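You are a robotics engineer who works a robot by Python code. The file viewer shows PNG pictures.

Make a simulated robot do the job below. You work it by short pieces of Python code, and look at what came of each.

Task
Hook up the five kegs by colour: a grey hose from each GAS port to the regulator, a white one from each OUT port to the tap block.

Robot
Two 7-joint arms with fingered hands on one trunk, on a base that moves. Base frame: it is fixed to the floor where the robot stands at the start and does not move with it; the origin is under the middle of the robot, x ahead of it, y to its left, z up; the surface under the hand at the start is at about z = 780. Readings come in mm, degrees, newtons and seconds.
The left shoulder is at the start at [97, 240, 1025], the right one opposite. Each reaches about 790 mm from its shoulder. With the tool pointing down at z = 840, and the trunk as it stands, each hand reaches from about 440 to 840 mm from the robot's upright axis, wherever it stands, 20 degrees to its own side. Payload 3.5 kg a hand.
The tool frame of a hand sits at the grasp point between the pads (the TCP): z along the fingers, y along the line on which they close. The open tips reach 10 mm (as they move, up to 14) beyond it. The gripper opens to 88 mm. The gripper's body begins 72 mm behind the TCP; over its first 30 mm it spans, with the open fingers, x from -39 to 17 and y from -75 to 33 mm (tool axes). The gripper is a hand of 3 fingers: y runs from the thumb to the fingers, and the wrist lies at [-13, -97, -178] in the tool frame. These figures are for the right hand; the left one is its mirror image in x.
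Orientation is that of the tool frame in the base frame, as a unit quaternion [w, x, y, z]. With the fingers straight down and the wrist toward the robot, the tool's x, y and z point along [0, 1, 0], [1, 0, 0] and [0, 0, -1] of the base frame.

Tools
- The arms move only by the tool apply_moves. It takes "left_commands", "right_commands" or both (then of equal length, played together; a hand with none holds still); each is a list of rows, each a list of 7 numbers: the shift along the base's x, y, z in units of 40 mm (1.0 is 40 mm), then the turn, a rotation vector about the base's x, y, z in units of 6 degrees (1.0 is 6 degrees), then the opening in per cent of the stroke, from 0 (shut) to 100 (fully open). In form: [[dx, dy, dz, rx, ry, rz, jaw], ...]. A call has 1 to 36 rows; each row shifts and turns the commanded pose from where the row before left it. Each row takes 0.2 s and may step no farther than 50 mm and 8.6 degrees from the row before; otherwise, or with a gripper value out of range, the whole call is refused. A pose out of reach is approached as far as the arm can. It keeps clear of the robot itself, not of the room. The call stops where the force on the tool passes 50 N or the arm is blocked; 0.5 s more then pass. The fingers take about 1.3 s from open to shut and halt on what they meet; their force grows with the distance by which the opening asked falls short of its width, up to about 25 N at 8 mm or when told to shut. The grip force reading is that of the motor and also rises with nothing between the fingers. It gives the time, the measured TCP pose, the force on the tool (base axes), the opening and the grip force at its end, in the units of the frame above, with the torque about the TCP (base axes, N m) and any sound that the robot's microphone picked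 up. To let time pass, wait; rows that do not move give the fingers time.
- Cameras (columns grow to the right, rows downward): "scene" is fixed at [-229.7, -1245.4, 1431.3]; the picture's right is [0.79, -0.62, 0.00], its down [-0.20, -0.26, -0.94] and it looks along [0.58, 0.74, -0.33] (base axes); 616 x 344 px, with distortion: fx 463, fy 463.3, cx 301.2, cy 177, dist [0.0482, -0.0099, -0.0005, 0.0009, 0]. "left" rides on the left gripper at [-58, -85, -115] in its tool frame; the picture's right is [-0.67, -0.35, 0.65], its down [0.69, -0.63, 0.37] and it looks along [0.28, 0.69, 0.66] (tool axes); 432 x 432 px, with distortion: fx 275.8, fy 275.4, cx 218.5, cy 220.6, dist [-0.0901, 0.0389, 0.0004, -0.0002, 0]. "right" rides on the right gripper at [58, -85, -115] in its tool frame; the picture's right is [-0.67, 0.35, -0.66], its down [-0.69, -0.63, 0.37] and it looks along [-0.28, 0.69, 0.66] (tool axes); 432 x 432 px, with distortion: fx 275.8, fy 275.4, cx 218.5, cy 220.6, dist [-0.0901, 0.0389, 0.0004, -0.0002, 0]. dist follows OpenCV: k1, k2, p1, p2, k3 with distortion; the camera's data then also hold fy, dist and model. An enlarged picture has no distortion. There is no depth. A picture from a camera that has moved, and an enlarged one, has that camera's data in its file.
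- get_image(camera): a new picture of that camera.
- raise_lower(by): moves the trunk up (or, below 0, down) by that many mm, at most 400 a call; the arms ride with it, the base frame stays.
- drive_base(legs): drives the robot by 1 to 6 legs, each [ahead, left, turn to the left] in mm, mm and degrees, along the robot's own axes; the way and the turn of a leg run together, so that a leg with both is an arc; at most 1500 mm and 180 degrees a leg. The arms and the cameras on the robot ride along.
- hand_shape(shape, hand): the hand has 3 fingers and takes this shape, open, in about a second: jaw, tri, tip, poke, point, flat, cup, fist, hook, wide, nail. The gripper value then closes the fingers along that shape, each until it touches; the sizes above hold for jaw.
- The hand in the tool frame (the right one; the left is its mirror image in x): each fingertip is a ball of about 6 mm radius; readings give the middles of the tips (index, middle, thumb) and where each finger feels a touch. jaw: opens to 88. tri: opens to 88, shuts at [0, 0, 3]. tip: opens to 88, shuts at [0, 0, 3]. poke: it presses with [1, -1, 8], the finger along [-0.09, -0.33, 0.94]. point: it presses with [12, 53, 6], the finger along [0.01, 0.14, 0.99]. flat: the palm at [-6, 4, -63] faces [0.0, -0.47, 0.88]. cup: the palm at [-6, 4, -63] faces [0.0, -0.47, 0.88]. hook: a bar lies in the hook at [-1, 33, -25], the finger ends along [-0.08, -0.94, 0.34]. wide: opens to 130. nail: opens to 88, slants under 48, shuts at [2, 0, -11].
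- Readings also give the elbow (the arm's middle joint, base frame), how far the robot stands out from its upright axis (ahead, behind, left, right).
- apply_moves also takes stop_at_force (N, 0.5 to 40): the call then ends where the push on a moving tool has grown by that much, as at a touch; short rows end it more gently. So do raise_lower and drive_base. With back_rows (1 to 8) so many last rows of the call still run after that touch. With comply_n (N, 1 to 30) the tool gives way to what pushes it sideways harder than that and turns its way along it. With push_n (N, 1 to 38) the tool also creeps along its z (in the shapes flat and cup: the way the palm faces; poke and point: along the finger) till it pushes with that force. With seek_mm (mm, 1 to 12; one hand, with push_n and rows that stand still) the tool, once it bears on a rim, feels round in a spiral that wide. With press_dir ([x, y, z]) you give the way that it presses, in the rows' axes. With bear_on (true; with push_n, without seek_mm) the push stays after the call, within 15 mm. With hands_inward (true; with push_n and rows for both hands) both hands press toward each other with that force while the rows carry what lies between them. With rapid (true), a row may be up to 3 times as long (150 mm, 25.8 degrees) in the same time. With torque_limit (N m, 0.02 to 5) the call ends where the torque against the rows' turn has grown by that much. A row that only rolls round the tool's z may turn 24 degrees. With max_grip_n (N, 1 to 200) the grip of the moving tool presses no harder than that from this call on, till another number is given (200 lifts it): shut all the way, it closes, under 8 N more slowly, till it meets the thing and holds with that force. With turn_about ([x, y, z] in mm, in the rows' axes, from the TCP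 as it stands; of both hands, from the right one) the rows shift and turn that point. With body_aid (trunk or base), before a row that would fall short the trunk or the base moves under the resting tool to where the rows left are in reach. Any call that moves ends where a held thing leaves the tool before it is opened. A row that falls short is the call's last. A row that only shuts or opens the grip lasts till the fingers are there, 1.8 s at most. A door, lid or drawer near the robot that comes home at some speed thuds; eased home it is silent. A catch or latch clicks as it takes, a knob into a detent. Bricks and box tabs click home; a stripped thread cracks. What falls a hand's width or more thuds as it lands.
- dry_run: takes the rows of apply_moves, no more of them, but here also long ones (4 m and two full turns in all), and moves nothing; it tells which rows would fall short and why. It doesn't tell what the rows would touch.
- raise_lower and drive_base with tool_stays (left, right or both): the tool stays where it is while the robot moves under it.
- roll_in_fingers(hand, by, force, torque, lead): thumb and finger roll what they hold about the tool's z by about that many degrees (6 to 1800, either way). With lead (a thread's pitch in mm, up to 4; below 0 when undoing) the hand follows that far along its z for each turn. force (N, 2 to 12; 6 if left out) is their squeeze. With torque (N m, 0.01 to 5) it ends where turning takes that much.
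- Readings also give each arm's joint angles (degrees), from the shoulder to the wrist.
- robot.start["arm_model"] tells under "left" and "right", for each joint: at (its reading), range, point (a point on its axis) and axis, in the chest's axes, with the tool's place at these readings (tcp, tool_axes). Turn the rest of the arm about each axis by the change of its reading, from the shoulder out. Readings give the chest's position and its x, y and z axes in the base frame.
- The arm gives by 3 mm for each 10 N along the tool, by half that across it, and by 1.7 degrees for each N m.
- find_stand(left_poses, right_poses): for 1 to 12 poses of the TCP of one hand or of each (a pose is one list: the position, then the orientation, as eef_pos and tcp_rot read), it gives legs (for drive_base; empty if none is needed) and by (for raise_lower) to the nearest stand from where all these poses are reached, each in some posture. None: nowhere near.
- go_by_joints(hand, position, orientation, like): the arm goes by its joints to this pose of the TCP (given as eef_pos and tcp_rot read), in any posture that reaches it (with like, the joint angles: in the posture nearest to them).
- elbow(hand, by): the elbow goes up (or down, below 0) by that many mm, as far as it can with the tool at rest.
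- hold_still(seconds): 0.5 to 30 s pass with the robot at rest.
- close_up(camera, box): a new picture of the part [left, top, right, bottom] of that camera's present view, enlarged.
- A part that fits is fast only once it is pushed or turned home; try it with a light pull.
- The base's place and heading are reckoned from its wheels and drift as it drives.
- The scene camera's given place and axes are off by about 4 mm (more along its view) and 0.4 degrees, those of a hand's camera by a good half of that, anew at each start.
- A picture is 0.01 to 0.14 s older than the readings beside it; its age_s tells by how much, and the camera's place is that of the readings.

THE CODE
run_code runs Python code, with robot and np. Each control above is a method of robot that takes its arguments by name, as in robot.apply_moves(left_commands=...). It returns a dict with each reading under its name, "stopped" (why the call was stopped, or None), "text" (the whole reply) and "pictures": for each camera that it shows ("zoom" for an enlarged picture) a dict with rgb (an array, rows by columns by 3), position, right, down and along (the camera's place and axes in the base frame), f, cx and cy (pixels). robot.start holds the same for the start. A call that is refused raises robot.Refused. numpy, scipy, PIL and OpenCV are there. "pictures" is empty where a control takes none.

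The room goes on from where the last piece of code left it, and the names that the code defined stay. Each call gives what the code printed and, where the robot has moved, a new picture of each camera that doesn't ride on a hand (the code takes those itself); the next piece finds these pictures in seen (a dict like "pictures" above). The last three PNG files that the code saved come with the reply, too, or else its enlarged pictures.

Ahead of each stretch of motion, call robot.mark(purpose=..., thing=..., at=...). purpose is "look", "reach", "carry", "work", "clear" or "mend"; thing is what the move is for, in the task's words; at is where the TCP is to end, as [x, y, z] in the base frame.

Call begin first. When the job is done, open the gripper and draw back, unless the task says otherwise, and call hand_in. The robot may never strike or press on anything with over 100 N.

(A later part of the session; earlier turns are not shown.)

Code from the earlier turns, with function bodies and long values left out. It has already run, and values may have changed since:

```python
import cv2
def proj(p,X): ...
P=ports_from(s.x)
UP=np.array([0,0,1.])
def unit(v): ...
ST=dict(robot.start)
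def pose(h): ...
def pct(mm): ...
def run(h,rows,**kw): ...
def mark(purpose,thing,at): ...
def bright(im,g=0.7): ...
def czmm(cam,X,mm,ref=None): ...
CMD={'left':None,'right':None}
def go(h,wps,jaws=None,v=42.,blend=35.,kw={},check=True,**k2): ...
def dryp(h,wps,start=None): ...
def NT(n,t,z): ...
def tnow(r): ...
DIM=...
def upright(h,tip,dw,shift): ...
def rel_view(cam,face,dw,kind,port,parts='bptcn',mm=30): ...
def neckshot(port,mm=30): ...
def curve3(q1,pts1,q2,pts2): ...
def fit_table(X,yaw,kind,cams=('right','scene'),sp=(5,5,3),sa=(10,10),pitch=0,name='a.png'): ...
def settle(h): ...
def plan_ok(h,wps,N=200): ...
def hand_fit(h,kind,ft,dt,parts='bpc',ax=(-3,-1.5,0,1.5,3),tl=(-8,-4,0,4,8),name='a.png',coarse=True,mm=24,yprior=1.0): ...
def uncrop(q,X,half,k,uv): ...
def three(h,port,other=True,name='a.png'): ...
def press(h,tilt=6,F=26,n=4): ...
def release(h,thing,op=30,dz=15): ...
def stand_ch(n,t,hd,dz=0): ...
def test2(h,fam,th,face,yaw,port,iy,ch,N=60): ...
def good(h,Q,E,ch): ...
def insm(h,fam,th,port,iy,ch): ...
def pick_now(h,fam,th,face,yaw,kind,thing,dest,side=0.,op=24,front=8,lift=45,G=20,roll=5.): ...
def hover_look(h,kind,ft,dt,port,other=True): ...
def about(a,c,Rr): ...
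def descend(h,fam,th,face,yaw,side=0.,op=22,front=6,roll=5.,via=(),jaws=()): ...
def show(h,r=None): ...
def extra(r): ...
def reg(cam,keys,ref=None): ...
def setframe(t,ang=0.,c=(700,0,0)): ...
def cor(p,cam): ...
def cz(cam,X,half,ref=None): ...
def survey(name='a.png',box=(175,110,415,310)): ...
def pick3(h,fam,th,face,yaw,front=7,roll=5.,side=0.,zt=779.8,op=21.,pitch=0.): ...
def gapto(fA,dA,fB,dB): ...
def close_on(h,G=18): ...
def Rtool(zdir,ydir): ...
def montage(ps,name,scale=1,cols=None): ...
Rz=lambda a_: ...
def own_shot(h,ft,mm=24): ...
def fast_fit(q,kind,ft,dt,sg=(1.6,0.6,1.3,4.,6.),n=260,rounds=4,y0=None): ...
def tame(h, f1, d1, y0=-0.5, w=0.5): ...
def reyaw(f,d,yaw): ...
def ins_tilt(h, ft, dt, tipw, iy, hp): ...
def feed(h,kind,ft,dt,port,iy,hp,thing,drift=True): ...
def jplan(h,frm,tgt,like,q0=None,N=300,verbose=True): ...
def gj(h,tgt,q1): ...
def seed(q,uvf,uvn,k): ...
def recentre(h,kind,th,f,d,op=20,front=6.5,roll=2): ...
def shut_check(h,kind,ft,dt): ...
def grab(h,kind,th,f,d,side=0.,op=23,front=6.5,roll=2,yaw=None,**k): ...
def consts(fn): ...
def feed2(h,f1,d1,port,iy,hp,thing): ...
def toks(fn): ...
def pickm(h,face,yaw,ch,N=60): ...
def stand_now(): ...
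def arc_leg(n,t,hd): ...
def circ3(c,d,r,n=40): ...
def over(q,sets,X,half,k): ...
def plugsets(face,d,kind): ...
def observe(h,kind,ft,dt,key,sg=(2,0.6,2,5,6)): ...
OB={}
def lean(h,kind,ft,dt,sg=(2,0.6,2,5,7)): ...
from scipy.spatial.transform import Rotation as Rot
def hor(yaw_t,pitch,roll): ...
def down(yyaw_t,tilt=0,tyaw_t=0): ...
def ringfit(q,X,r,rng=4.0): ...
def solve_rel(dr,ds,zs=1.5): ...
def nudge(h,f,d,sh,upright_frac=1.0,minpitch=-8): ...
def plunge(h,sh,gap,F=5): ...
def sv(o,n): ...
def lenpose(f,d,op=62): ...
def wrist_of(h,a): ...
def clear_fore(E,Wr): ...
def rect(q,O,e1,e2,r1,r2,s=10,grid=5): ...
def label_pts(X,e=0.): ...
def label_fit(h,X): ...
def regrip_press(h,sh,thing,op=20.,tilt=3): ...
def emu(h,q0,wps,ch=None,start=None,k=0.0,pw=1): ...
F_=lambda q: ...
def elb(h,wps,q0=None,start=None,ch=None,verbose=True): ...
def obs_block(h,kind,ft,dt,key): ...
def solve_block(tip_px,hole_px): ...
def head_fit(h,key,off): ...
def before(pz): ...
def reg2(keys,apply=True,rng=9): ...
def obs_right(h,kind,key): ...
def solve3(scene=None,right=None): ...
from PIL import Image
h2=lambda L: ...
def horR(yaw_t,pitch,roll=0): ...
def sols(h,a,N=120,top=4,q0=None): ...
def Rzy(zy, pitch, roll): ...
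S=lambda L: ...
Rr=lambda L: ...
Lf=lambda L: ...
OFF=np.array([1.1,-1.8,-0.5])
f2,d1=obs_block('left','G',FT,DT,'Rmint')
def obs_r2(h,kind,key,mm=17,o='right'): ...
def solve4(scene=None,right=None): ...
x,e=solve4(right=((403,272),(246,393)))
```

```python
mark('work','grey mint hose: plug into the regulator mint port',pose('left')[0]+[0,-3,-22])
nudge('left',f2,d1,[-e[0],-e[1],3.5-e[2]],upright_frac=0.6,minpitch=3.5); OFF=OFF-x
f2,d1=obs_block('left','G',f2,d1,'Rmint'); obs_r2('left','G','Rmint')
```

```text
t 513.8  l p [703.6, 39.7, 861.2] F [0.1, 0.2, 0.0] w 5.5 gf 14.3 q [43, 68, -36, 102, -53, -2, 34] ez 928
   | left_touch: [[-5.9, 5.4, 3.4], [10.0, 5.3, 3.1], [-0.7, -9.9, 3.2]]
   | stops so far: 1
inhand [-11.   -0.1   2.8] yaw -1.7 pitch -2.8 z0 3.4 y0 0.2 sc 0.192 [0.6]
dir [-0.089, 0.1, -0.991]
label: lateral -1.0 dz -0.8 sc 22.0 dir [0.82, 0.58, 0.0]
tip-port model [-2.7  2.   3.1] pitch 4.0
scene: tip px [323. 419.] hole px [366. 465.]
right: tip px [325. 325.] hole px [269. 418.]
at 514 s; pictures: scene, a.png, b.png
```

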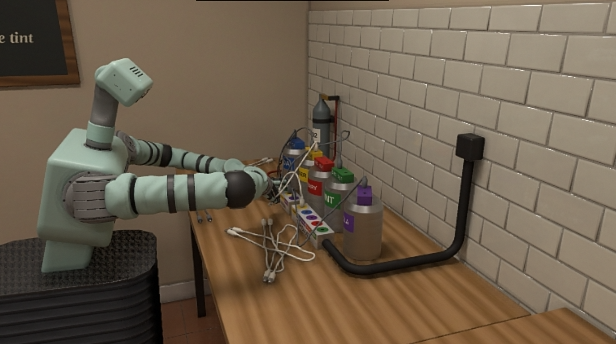

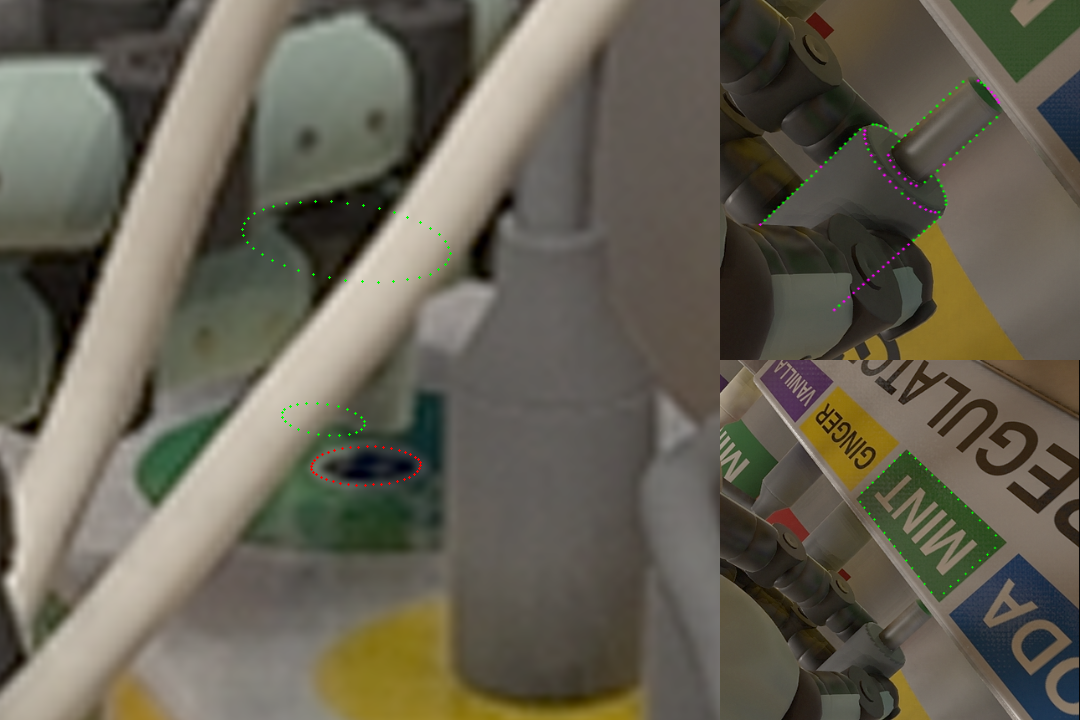

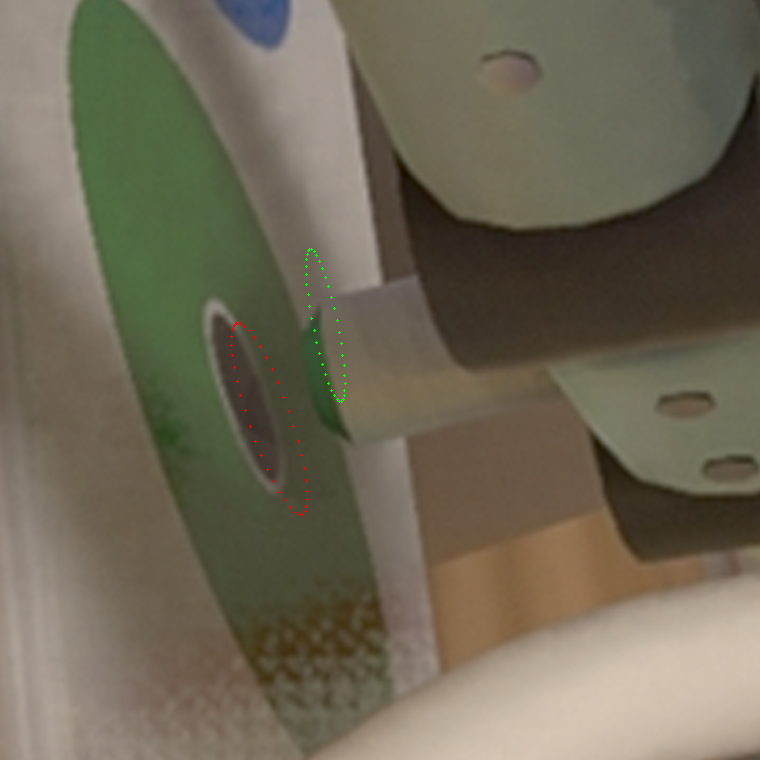

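```python
x,e=solve4(scene=((371,421),(366,466)),right=((338,372),(245,396)))
if np.hypot(e[0],e[1])<2:
    dpt=plunge('left',[-e[0],-e[1]],e[2],F=6)
```

```text
resid [ 2.8 -2.3  0.3] fit err [-0.1 -0.5 -0.  -0.4  0.1  0. ] tip-hole [ 0.1 -0.3  3.4]
t 515.8 stopped in row 6 (left hand): the force on the tool changed by as much as was asked; the commanded pose now lies on the row's line, as far along as the tool got l p [701.4, 39.2, 851.9] F [0.3, 0.7, 2.4] w 6.5 gf 13.7 q [41, 66, -33, 101, -54, -1, 33] ez 917
   | left_touch: [[-5.8, 5.0, 3.2], [9.5, 5.2, 2.8], [-0.2, -10.0, 2.5]]
   | stops so far: 1
depth 5.9
at 516 s; pictures: scene
```

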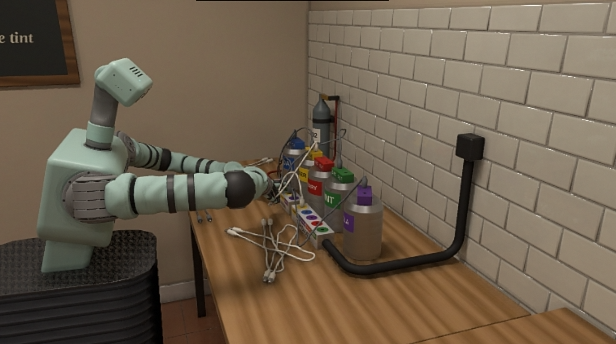

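```python
f2,d1=obs_block('left','G',f2,d1,'Rmint'); obs_r2('left','G','Rmint')
```

```text
inhand [-10.   -1.7   4.7] yaw -0.8 pitch 1.7 z0 4.4 y0 -1.5 sc 0.158 [0.58]
dir [-0.017, 0.058, -0.998]
label: lateral -0.8 dz 0.2 sc 20.5 dir [0.81, 0.58, 0.0]
tip-port model [-0.5  0.4 -5. ] pitch 3.7
scene: tip px [359. 517.] hole px [366. 465.]
right: tip px [172. 440.] hole px [269. 418.]
at 516 s; pictures: a.png, b.png
```

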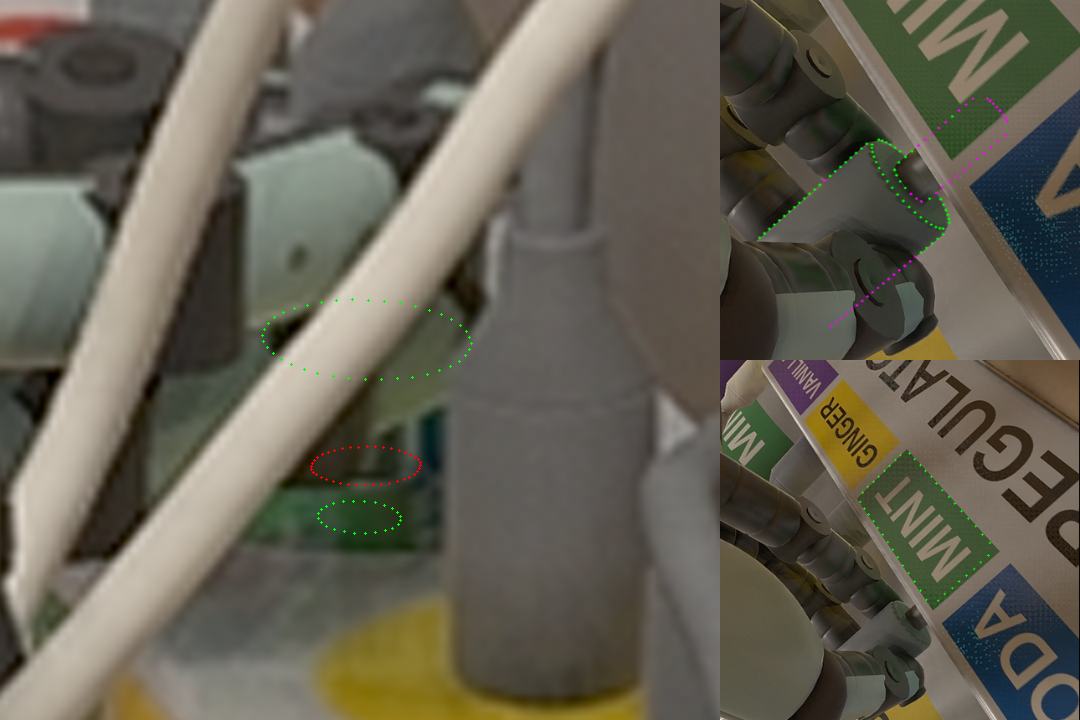

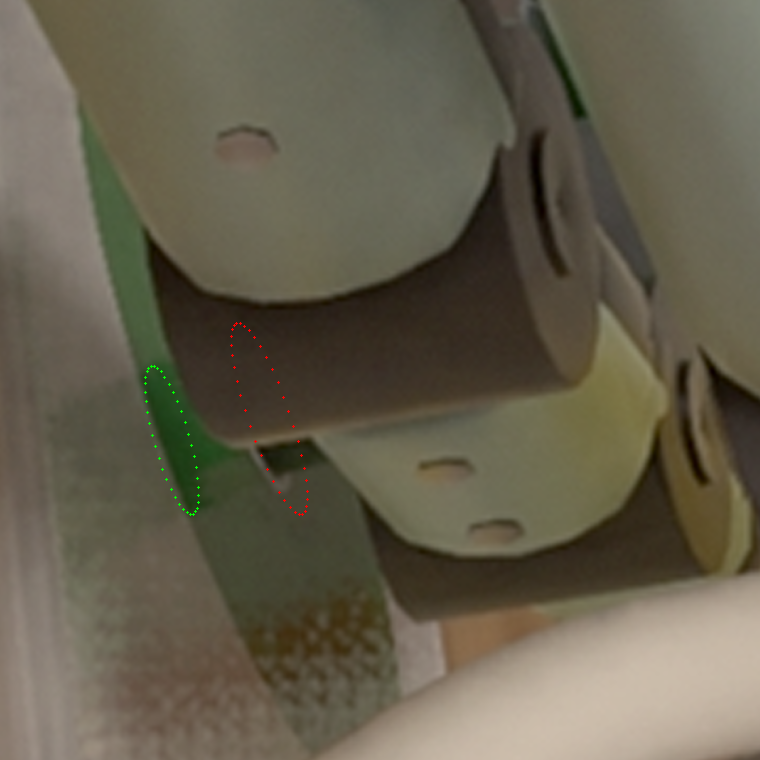

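```python
def press2(h,tilt=6,F=26,n=4,sh=(0,0)):
    p,R=pose(h); ax=unit(np.cross(UP,R[:,2]))
    rows=[[sh[0]/3/40,sh[1]/3/40,-1.5/40,*(ax*tilt/3/6).tolist(),0]]*3+[[0,0,0,0,0,0,0]]*n
    r=run(h,rows,push_n=F,press_dir=[0,0,-1],max_grip_n=25); CMD[h]=None; return 'snap' in r['text']
sn=press2('left',tilt=5,sh=(1.8,-0.3)); print('snap',sn)
f2,d1=obs_block('left','G',f2,d1,'Rmint'); obs_r2('left','G','Rmint',mm=25)
```

```text
t 517.6  l p [702.0, 39.2, 839.1] F [-3.7, 3.4, 18.1] w 4.7 gf 24.7 q [45, 69, -40, 99, -51, -2, 36] ez 935
   | left_touch: [[-4.1, 0.5, 1.9], [7.8, 4.8, 3.0], [6.9, -10.6, 2.2]]
   | stops so far: 1
snap False
inhand [-11.9  -1.3   3. ] yaw -0.1 pitch 8.2 z0 1.3 y0 -1.2 sc 0.101 [0.28]
dir [0.014, 0.032, -0.999]
label: lateral 0.4 dz -0.4 sc 19.0 dir [0.81, 0.59, 0.0]
tip-port model [ -2.2   0.8 -19.9] pitch 8.1
scene: tip px [339. 701.] hole px [366. 465.]
right: tip px [-170.  528.] hole px [269. 418.]
at 518 s; pictures: scene, a.png, b.png
```

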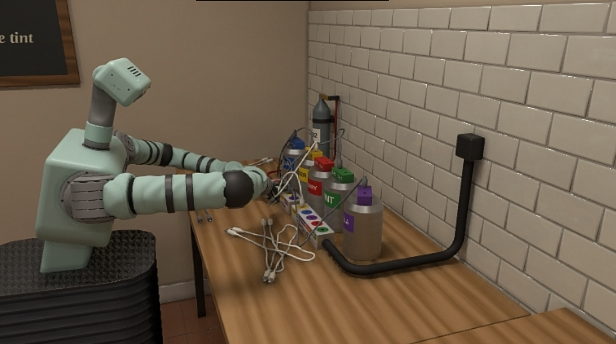

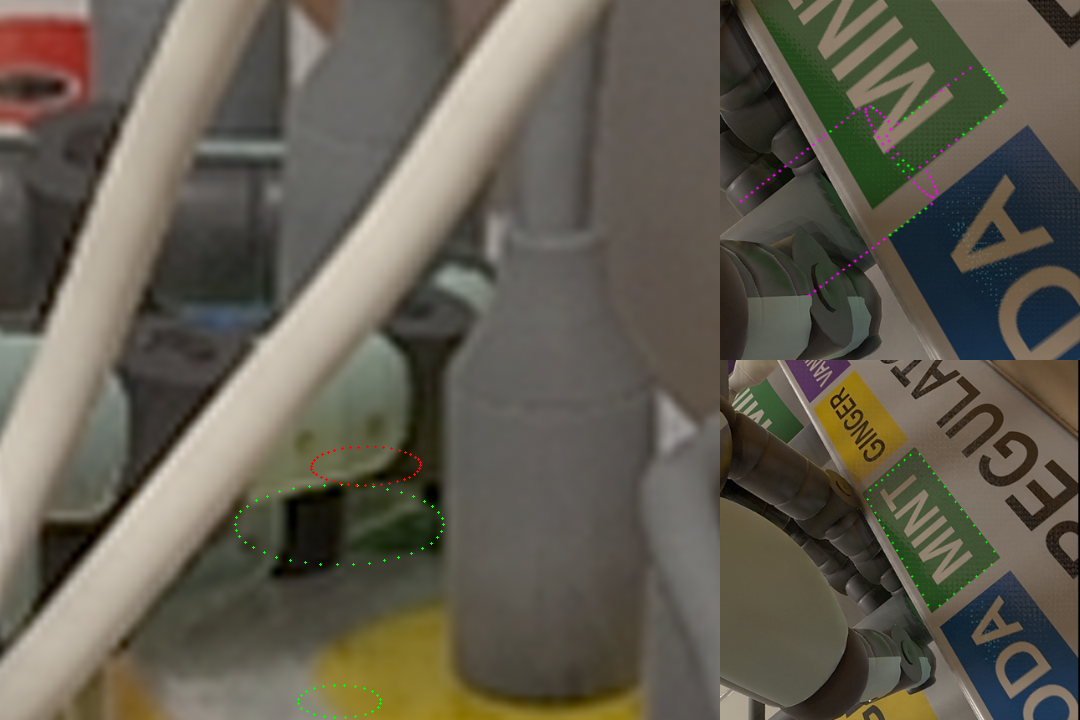

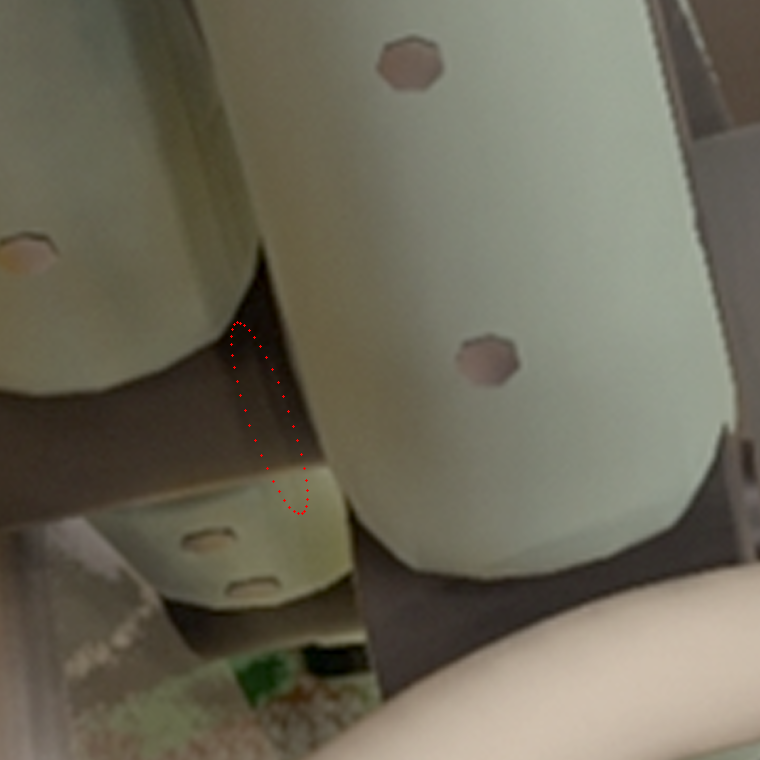

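```python
print(toks(regrip_press))
X=P['Rmint']
qs=czmm('scene',X+[0,0,22],22)
sets=[]
for hgt,col in ((0,(255,0,0)),(7,(0,255,0))):
    for s_,r_ in ((23.5,8),(30.5,4.3),(35.5,4.3)): sets.append((circ3(X+[0,0,hgt+s_],UP,r_),col))
im=over(qs,sets,X+[0,0,24],60,7)
q2=czmm('right',X+[0,0,25],35); q3=czmm('left',X+[0,0,15],35)
montage([np.asarray(im).astype(np.uint8),bright(q2['rgb']),bright(q3['rgb'])],'a.png',1)
print(ST['left_fingertips'],ST['left_force'])
```

```text
np asarray + NULL|self sh float CALL e mark + NULL 'work' thing pose + NULL h CALL 0 BINARY_SUBSCR e + CALL run + NULL h 0 0 0 0 0 0 pct + NULL op CALL BUILD_LIST BUILD_LIST BUILD_LIST e 2 / 40 / tolist + NULL|self CALL LIST_EXTEND 0 LIST_APPEND 0 LIST_APPEND 0 LIST_APPEND pct + NULL op CALL LIST_APPEND BUILD_LIST 2 * + CALL None CMD h STORE_SUBSCR run + NULL h BUILD_LIST (0, 0, 0, 0, 0, 0, 0) LIST_EXTEND BUILD_LIST 25 ('max_grip_n',) CALL_KW None CMD h STORE_SUBSCR press + NULL h, tilt ('tilt',) CALL_KW RETURN_VALUE
[[-3.9, 3.3, 1.5], [7.4, 7.8, 3.7], [6.9, -13.4, 2.0]] [-3.7, 3.4, 18.1]
at 518 s; pictures: a.png
```

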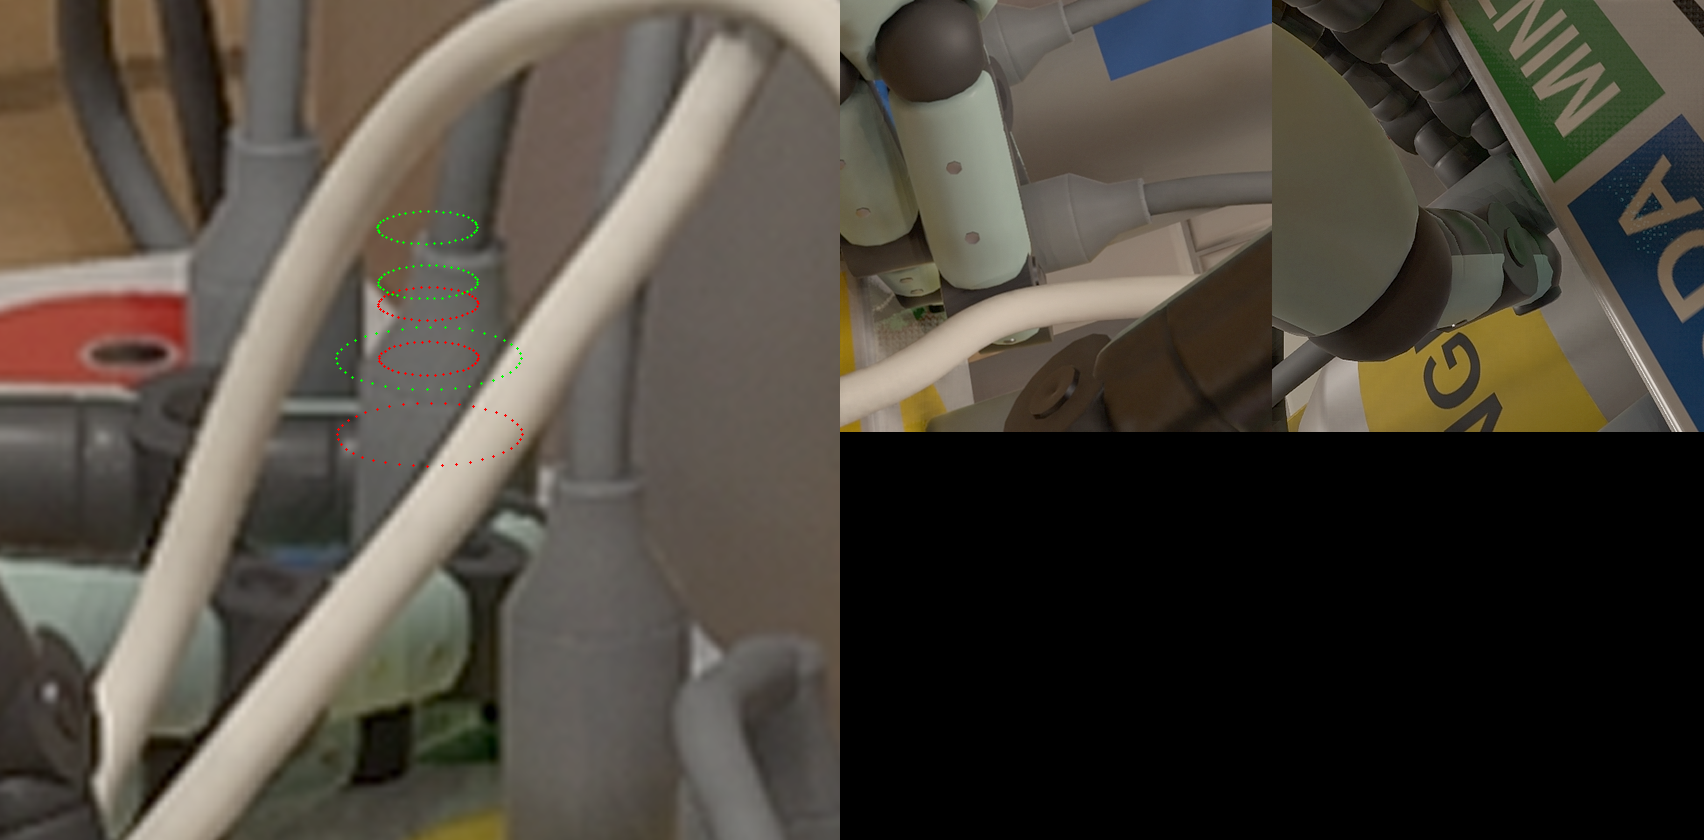

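```python
mark('work','grey mint hose: higher grip to press the plug home',pose('left')[0]+[0,0,11])
r=run('left',[[0,0,2/40,0,0,0,pct(20)],[0,0,2/40,0,0,0,pct(21)],[0,0,0,0,0,0,pct(21)],[0,0,5/40,0,0,0,pct(21)],[0,0,5/40,0,0,0,pct(21)]]); CMD['left']=None
p,R=pose('left'); fw=P['Rmint']+OFF+[0,0,4.9]; print('face in tool',R.T@(fw-p))
qs=czmm('scene',X+[0,0,22],22)
im=over(qs,sets,X+[0,0,24],60,5)
q2=czmm('right',X+[0,0,20],35); q3=czmm('left',X+[0,0,15],30)
montage([np.asarray(im).astype(np.uint8),bright(q2['rgb']),bright(q3['rgb'])],'a.png',1)
```

```text
t 519.1  l p [703.6, 39.2, 845.7] F [0.6, -0.3, -0.3] w 23.1 gf 0.1 q [48, 72, -43, 101, -49, -3, 37] ez 947
   | stops so far: 1
face in tool [-8.9 -1.   4.1]
at 519 s; pictures: scene, a.png
```

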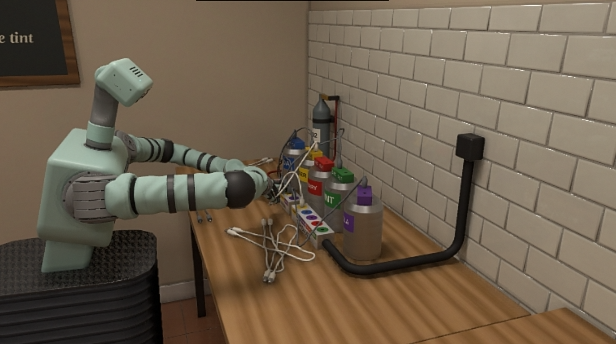

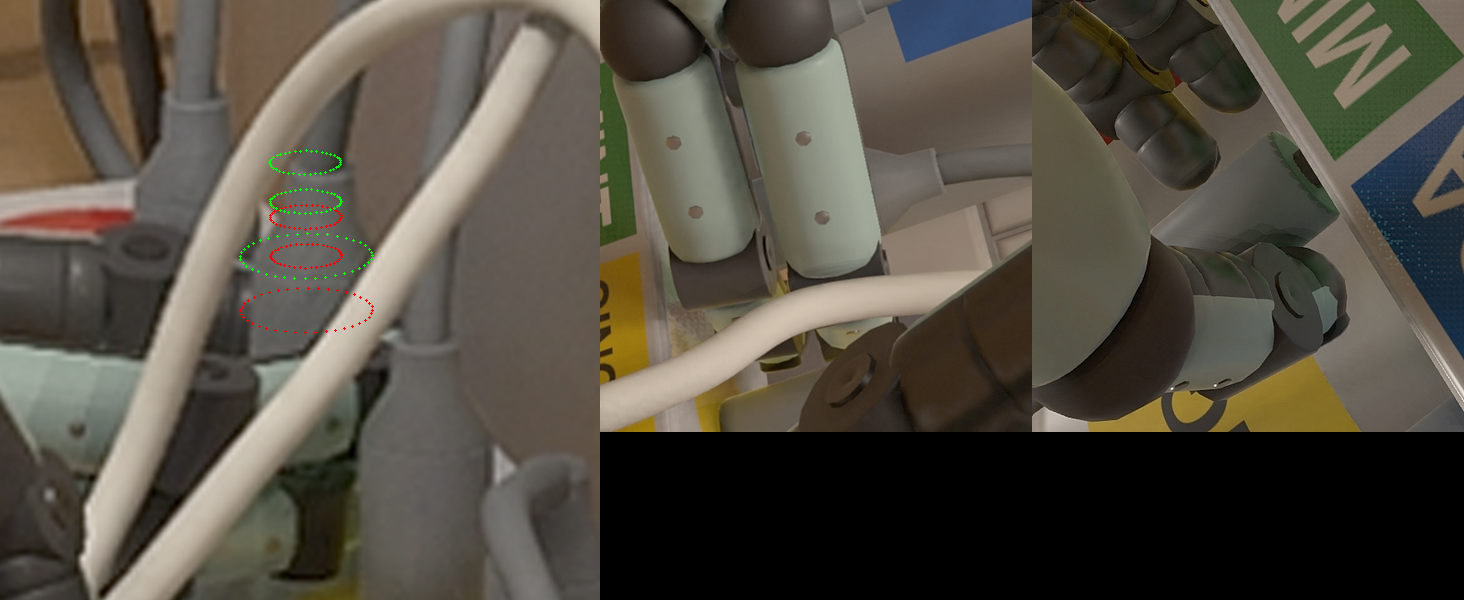

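```python
mark('work','grey mint hose: press the plug home in the regulator',pose('left')[0]+[0,0,0])
run('left',[[0.4/40,0,3.2/40,0,0,0,pct(21)]]*2); CMD['left']=None
run('left',[[0,0,0,0,0,0,0]],max_grip_n=25); CMD['left']=None
print(ST['left_fingertips'])
sn=press2('left',tilt=2); print('snap',sn, ST['left_fingertips'])
qs=czmm('scene',X+[0,0,22],22)
im=over(qs,sets,X+[0,0,24],60,5)
q2=czmm('right',X+[0,0,20],35); q3=czmm('left',X+[0,0,15],30)
montage([np.asarray(im).astype(np.uint8),bright(q2['rgb']),bright(q3['rgb'])],'a.png',1)
```

```text
t 519.9  l p [704.5, 38.8, 852.7] F [0.1, 0.2, -0.9] w 22.5 gf 0.2 q [49, 73, -44, 101, -47, -4, 38] ez 956
   | stops so far: 1
t 521.0  l p [704.3, 38.5, 852.6] F [-1.5, -0.9, -0.2] w 10.5 gf 17.9 q [49, 73, -44, 101, -48, -4, 37] ez 956
   | left_touch: [[-4.4, 3.5, 4.1], -, [1.0, -12.4, 1.9]]
   | stops so far: 1
[[-4.6, 8.5, 4.0], [8.3, 9.3, 3.6], [-0.2, -16.9, 3.0]]
t 522.8  l p [708.4, 37.8, 840.4] F [9.8, -4.4, 20.1] w 3.9 gf 25.3 q [49, 71, -45, 99, -48, -2, 37] ez 948
   | left_touch: [[-5.2, 3.1, 1.4], [11.5, 2.2, -0.9], [6.7, -10.0, -2.6]]
   | stops so far: 1
snap False [[-4.8, 4.3, 3.1], [12.3, 4.4, 3.4], [7.0, -11.4, 1.6]]
at 523 s; pictures: scene, a.png
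```

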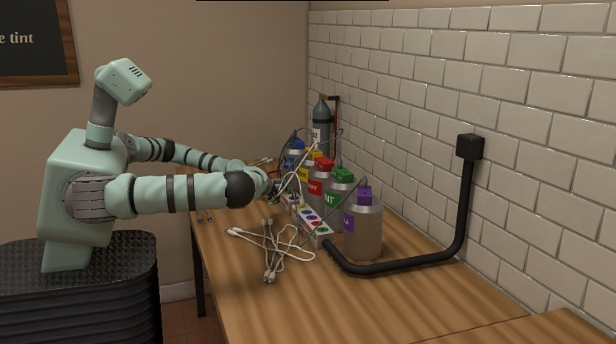

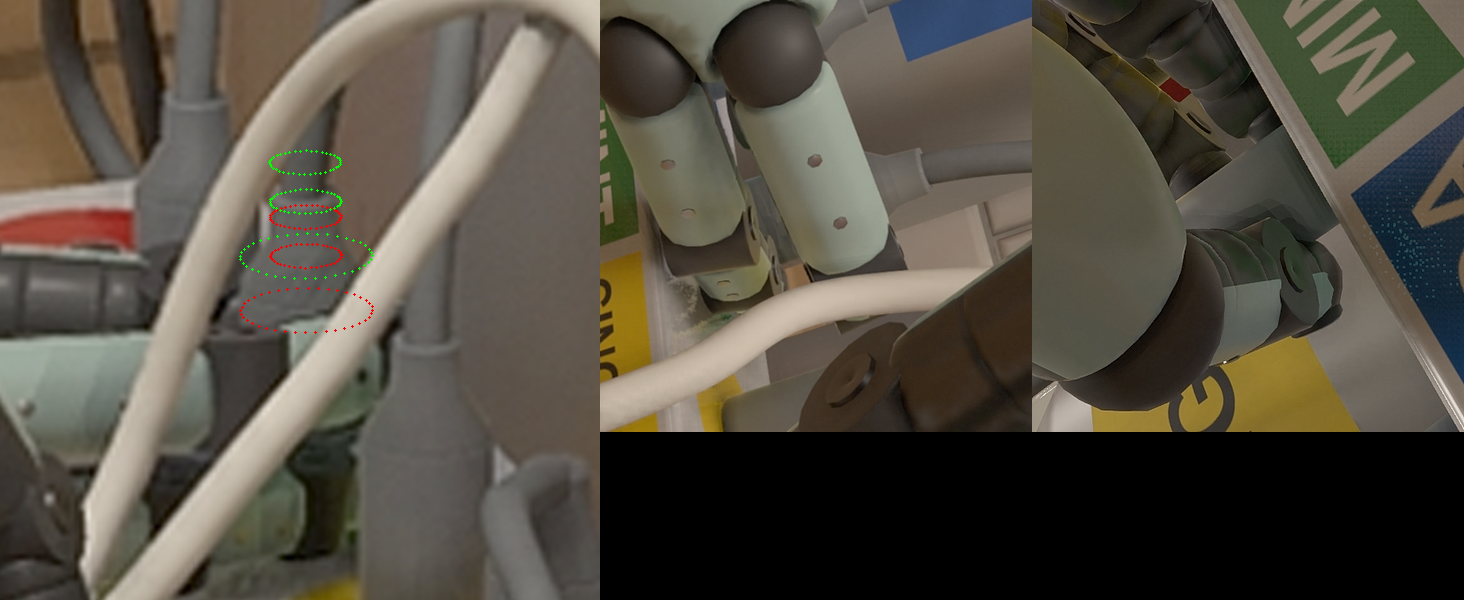

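```python
mark('work','grey mint hose: higher grip to press the plug home',pose('left')[0]+[0,0,19])
r=run('left',[[0,0,2/40,0,0,0,pct(20)],[0,0,2/40,0,0,0,pct(21)],[0,0,0,0,0,0,pct(21)],[0,0,6/40,0,0,0,pct(21)]]); CMD['left']=None
p,R=pose('left'); fw=P['Rmint']+OFF+[0,0,2.8]; print('face in tool',R.T@(fw-p))
R1=hor(-1.4,3,0); print(Rot.from_matrix(R1@R.T).as_rotvec()*57.3)
tg=(fw-R1@[-25,-1,4.2],R1)
r=go('left',[tg],v=12)
p,R=pose('left'); print('face in tool',R.T@(fw-p))
qs=czmm('scene',X+[0,0,22],22)
im=over(qs,sets,X+[0,0,24],60,5)
q2=czmm('right',X+[0,0,20],35)
ft_=R.T@(fw-p); dt_=R.T@(-UP); q3=own_shot('left',ft_); ff=fast_fit(q3,'G',ft_,dt_,sg=(1.5,1.5,1.5,3,3))
montage([np.asarray(im).astype(np.uint8),bright(q2['rgb']),ff[2]],'a.png',1)
```

```text
t 524.0  l p [705.4, 38.8, 841.8] F [0.1, 0.6, -0.1] w 22.9 gf 0.0 q [51, 73, -47, 101, -46, -4, 38] ez 961
   | left_touch: [-, [11.9, 36.1, -6.7], -]
   | stops so far: 1
face in tool [-7.3 -0.8  2.3]
[-4.7 -6.6 -0.2]
t 525.7  l p [703.5, 40.6, 861.1] F [0.8, -0.3, -0.1] w 21.6 gf 0.0 q [39, 64, -29, 101, -54, 2, 31] ez 904
   | stops so far: 1
   err [-0.1  1.1  1.7] ang 0.17 rows 6
face in tool [-26.7  -0.1   4.7]
inhand [-25.7  -3.2   6.1] yaw -1.0 pitch 1.9 z0 5.2 y0 -2.8 sc 0.083 [0.25]
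at 526 s; pictures: scene, a.png
```

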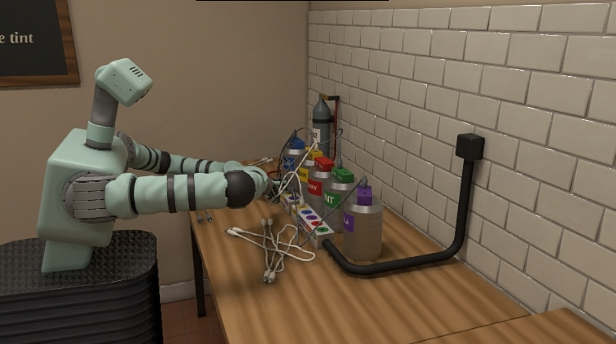

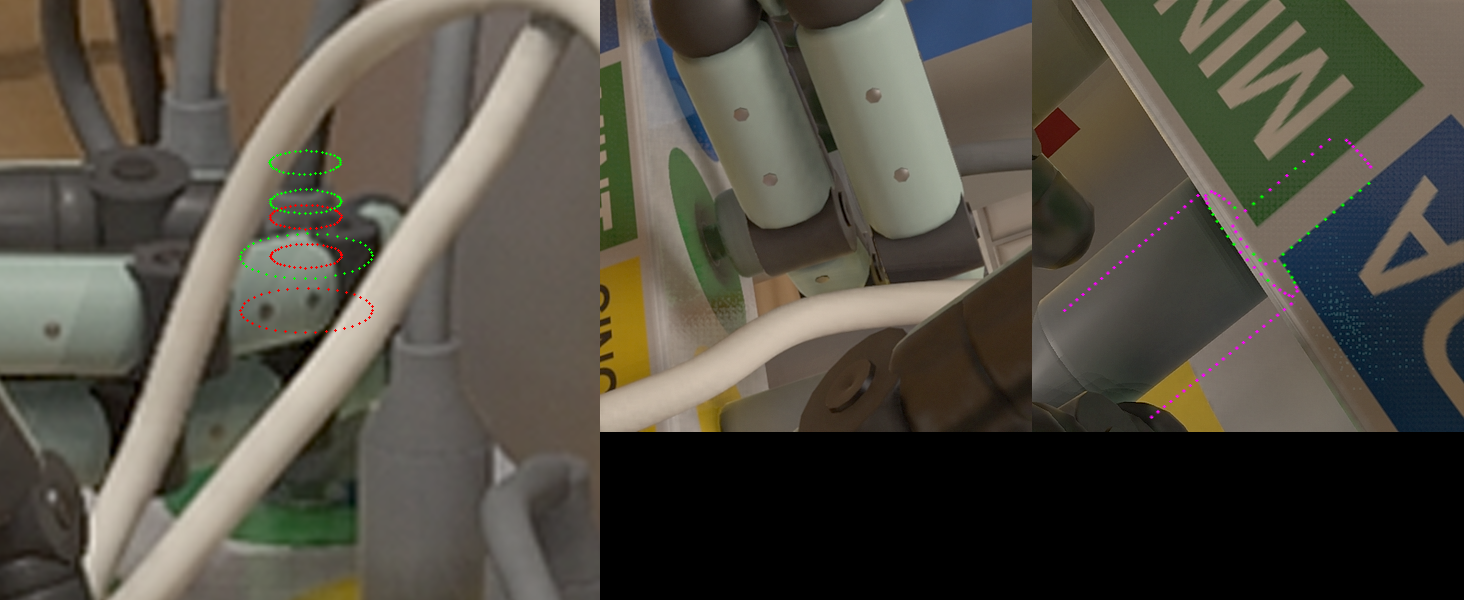

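```python
mark('work','grey mint hose: press the plug home in the regulator',pose('left')[0]+[0,0,-8])
run('left',[[0,0,0,0,0,0,0]],max_grip_n=25); CMD['left']=None
run('left',[[0,0,0,0,0,0,0]]*2); CMD['left']=None
sn=press2('left',tilt=0,F=26,n=3); print('snap',sn, ST['left_fingertips'])
qs=czmm('scene',X+[0,0,22],22)
im=over(qs,sets,X+[0,0,24],60,5)
q2=czmm('right',X+[0,0,20],35); q3=czmm('left',X+[0,0,15],30)
montage([np.asarray(im).astype(np.uint8),bright(q2['rgb']),bright(q3['rgb'])],'a.png',1)
```

```text
t 527.0  l p [704.0, 40.7, 861.0] F [1.7, -0.5, 1.2] w 11.0 gf 17.3 q [39, 64, -29, 100, -54, 2, 31] ez 904
   | left_touch: [[-4.7, 4.8, 1.1], [6.7, 1.4, -0.7], [-1.7, -9.8, 1.1]]
   | stops so far: 1
t 527.9  l p [703.9, 38.6, 860.7] F [1.0, -0.9, 3.4] w 1.9 gf 25.0 q [39, 64, -29, 100, -54, 2, 31] ez 904
   | left_touch: [[-6.2, 4.3, 1.2], [8.9, -0.6, 1.8], [0.5, -9.7, 0.2]]
   | stops so far: 1
t 529.5  l p [704.2, 38.2, 854.3] F [4.9, -1.6, 23.0] w 0.5 gf 25.2 q [37, 61, -26, 99, -56, 4, 28] ez 890
   | left_touch: [[-5.2, 4.8, 1.0], [6.9, 2.1, 3.3], [4.8, -8.7, -1.0]]
   | stops so far: 1
snap False [[-5.2, 6.0, 3.9], [7.8, 1.7, 3.1], [5.6, -11.7, 1.9]]
at 529 s; pictures: scene, a.png
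```

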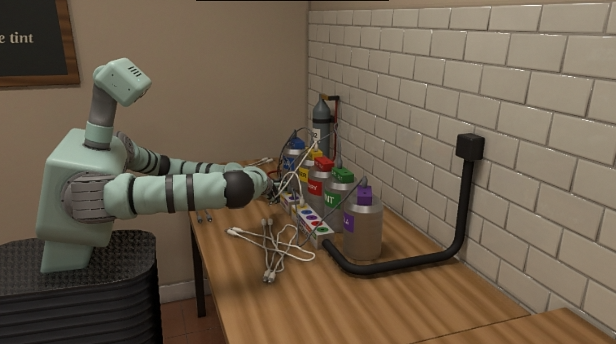

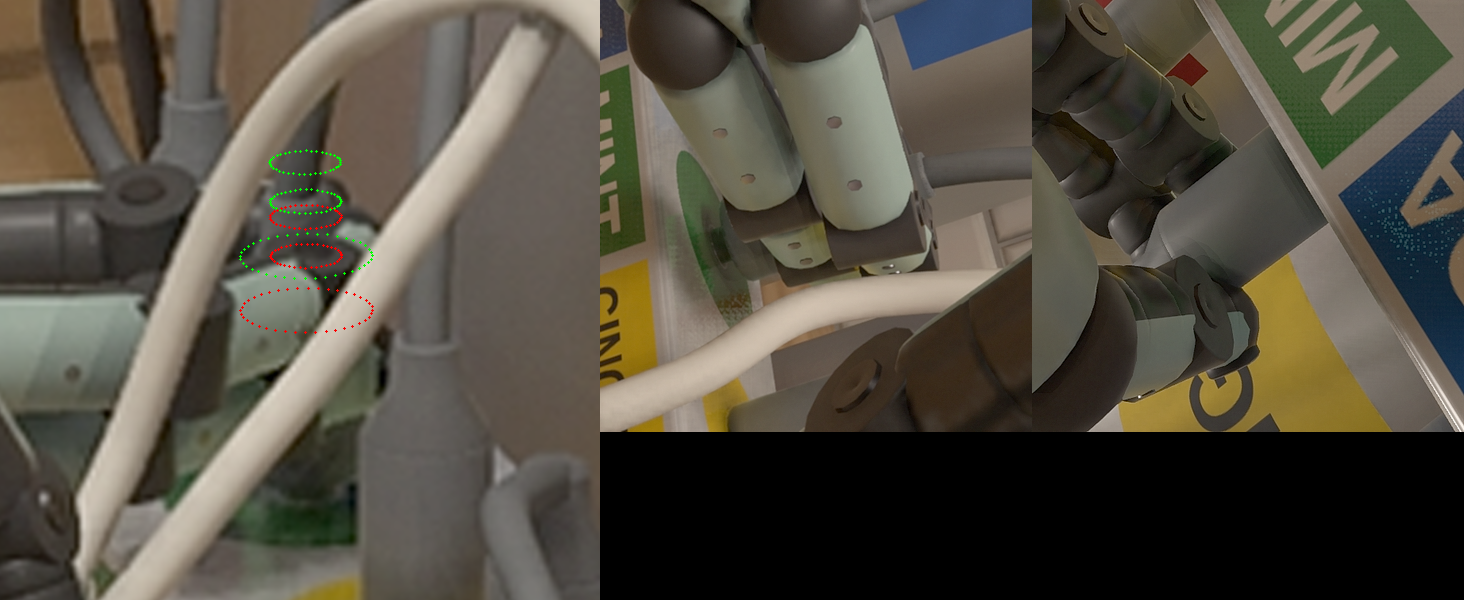

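```python
Xg=P['Rginger']
qs=czmm('scene',(X+Xg)/2+[0,0,15],30)
s2=[]
for XX in (Xg,X):
    for s_,r_ in ((0,8),(23.5,8),(35.5,4.3)): s2.append((circ3(XX+[0,0,s_],UP,r_),(255,0,0)))
im=over(qs,s2,(X+Xg)/2+[0,0,18],70,6)
q2=czmm('right',X+[0,0,4],16); q3=czmm('right',Xg+[0,0,4],16)
montage([np.asarray(im).astype(np.uint8),bright(q2['rgb'],0.55),bright(q3['rgb'],0.55)],'a.png',1)
print(ST['text'][:900])
```

```text
t: 529.5
left_eef_pos: [704.2, 38.2, 854.3]
left_tcp_rot: [0.121, 0.71, -0.124, 0.682]
left_force: [4.9, -1.6, 23.0]
left_mean force: [4.93, -1.68, 23.39]
left_ft_torque: [-0.08, 0.03, -0.05]
left_grip_width: 0.5
left_grip_force: 25.2
left_shape: jaw
left_fingertips: [[-5.2, 6.0, 3.9], [7.8, 1.7, 3.1], [5.6, -11.7, 1.9]]
left_touch: [[-5.2, 4.8, 1.0], [6.9, 2.1, 3.3], [4.8, -8.7, -1.0]]
left_joint angles: [37.4, 60.8, -26.5, 98.7, -56.0, 4.2, 27.9]
left_elbow: [377.8, 403.9, 890.1]
right_eef_pos: [588.7, -58.4, 843.4]
right_tcp_rot: [0.238, 0.357, 0.898, 0.1]
right_force: [2.9, 0.8, 2.3]
right_mean force: [2.72, 0.9, 1.88]
right_ft_torque: [-0.03, 0.03, 0.02]
right_grip_width: 0.0
right_grip_force: 8.5
right_shape: jaw
right_fingertips: [[4.6, 3.3, 3.8], [-9.4, 0.3, 2.5], [0.1, -1.0, 1.2]]
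right_joint angles: [104.5, 33.0, -89.5, 89.9, -152.9, 30.8, -144.8]
right_elbow: [269.0, -348.7, 1
at 529 s; pictures: a.png
```

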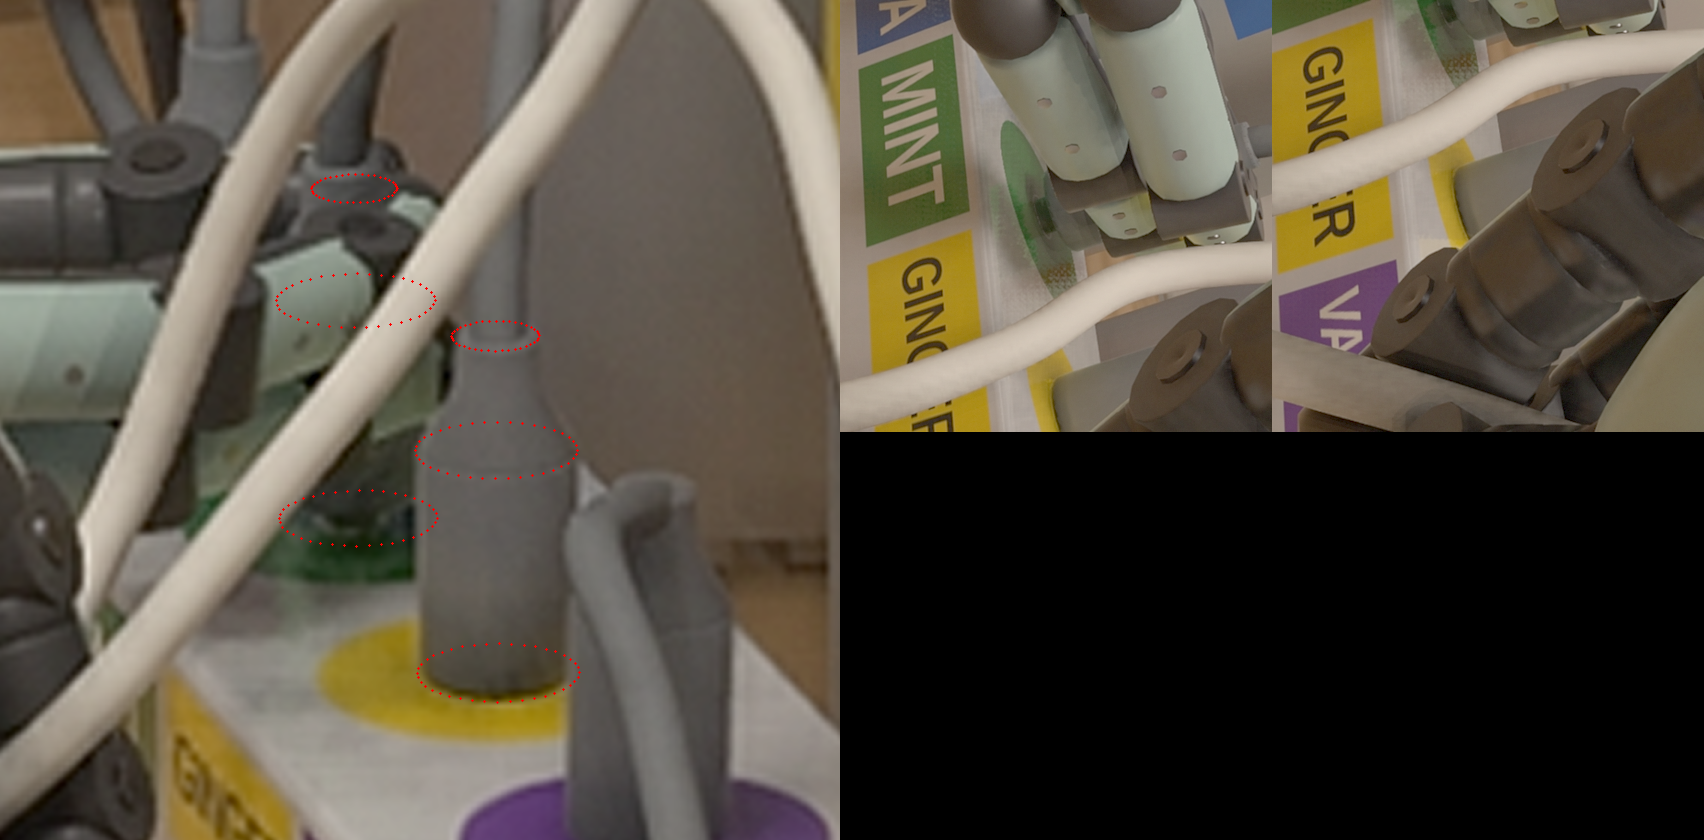

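```python
rows=[[0.65/40,-0.2/40,0,0,0,0,0]]*3+[[0,0,0,0,0,0,0]]*3
r=run('left',rows,push_n=31,press_dir=[0,0,-1],max_grip_n=25); CMD['left']=None
print('snap' in r['text'], ST['left_mean force'], ST['left_fingertips'])
qs=czmm('scene',(X+Xg)/2+[0,0,15],30)
im=over(qs,s2,(X+Xg)/2+[0,0,18],70,4)
q2=czmm('right',X+[0,0,4],16)
montage([np.asarray(im).astype(np.uint8),bright(q2['rgb'],0.55)],'a.png',1)
```

```text
t 531.0  l p [706.6, 38.7, 849.9] F [4.6, -3.0, 29.0] w 0.0 gf 24.8 q [37, 59, -25, 97, -57, 6, 26] ez 882
   | left_touch: [[-5.2, 4.4, 1.0], [7.1, 1.9, 2.7], [7.4, -8.8, -1.0]]
   | heard: snap
   | stops so far: 1
True [4.02, -1.12, 26.65] [[-5.2, 6.0, 3.9], [7.8, 1.7, 3.1], [7.6, -10.4, 1.2]]
at 531 s; pictures: scene, a.png
```

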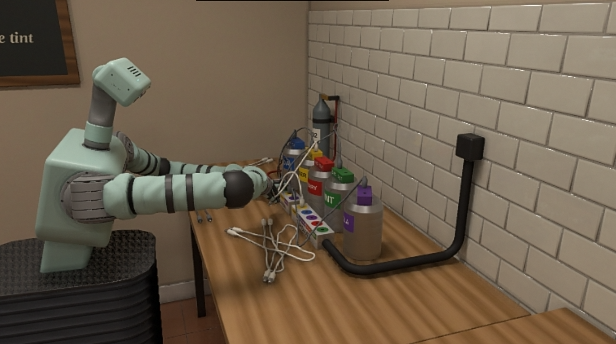

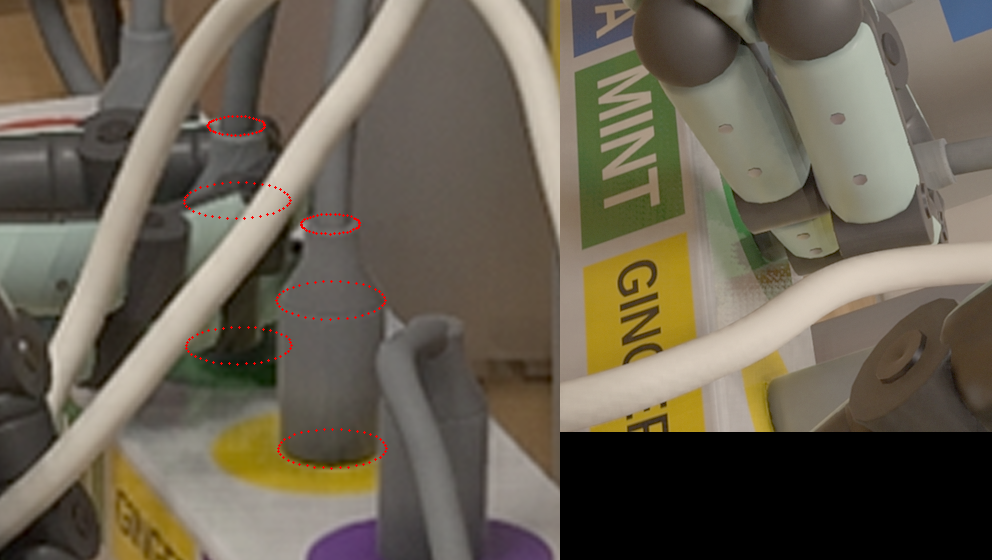

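```python
p,R=pose('left'); mark('clear','grey mint hose: plug seated in the regulator',NT(470,300,900))
r=run('left',[[0,0,3/40,0,0,0,pct(14)],[0,0,4/40,0,0,0,pct(22)],[0,0,5/40,0,0,0,pct(26)],[0,0,2/40,0,0,0,pct(26)]]); CMD['left']=None
p,R=pose('left')
wl=[(p-R[:,2]*45+[0,0,6],hor(-2,10,0)),(NT(530,290,885),hor(-15,45,0)),(NT(470,300,890),hor(-40,80,0))]
if elb('left',wl)>70 and dryp('left',wl): r=go('left',wl,jaws=[pct(26),pct(24),pct(23)],v=34)
qs=czmm('scene',(X+Xg)/2+[0,0,15],30)
im=over(qs,s2,(X+Xg)/2+[0,0,18],70,4)
qa=czmm('scene',NT(700,100,950),230)
montage([np.asarray(im).astype(np.uint8),bright(qa['rgb'])],'a.png',1.5)
```

```text
t 532.2  l p [704.2, 39.2, 851.8] F [0.0, -0.4, -0.7] w 26.6 gf 0.1 q [38, 62, -28, 99, -55, 3, 29] ez 894
   | stops so far: 1
  end [ 84.  87. -65.  97. -75. 100.  47.] elbow [ 266.  523. 1078.] min clear 106 min ez 919 err 0.0 margin 28
  end [ 87.  88. -69.  97. -74.  99.  46.] elbow [ 266.  522. 1085.] min clear 106 min ez 919 err 0.0 margin 29
  end [ 87.  88. -69.  97. -73.  99.  46.] elbow [ 266.  522. 1085.] min clear 106 min ez 919 err 0.0 margin 29
  end [ 88.  88. -71.  97. -73.  98.  46.] elbow [ 266.  522. 1088.] min clear 106 min ez 919 err 0.0 margin 29
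v 42 12 every row is in reach
left fingertips at the last pose, as now bent (base frame): [[523.0, 128.0, 887.0], [531.0, 118.0, 889.0], [562.0, 145.0, 889.0]]
t 536.0  l p [542.3, 133.1, 890.0] F [-0.3, 0.8, -0.2] w 23.4 gf 0.1 q [91, 89, -73, 98, -72, 97, 46] ez 1094
   | stops so far: 1
   err [ 1.2 -1.3  0. ] ang 0.36 rows 17
at 536 s; pictures: scene, a.png
```

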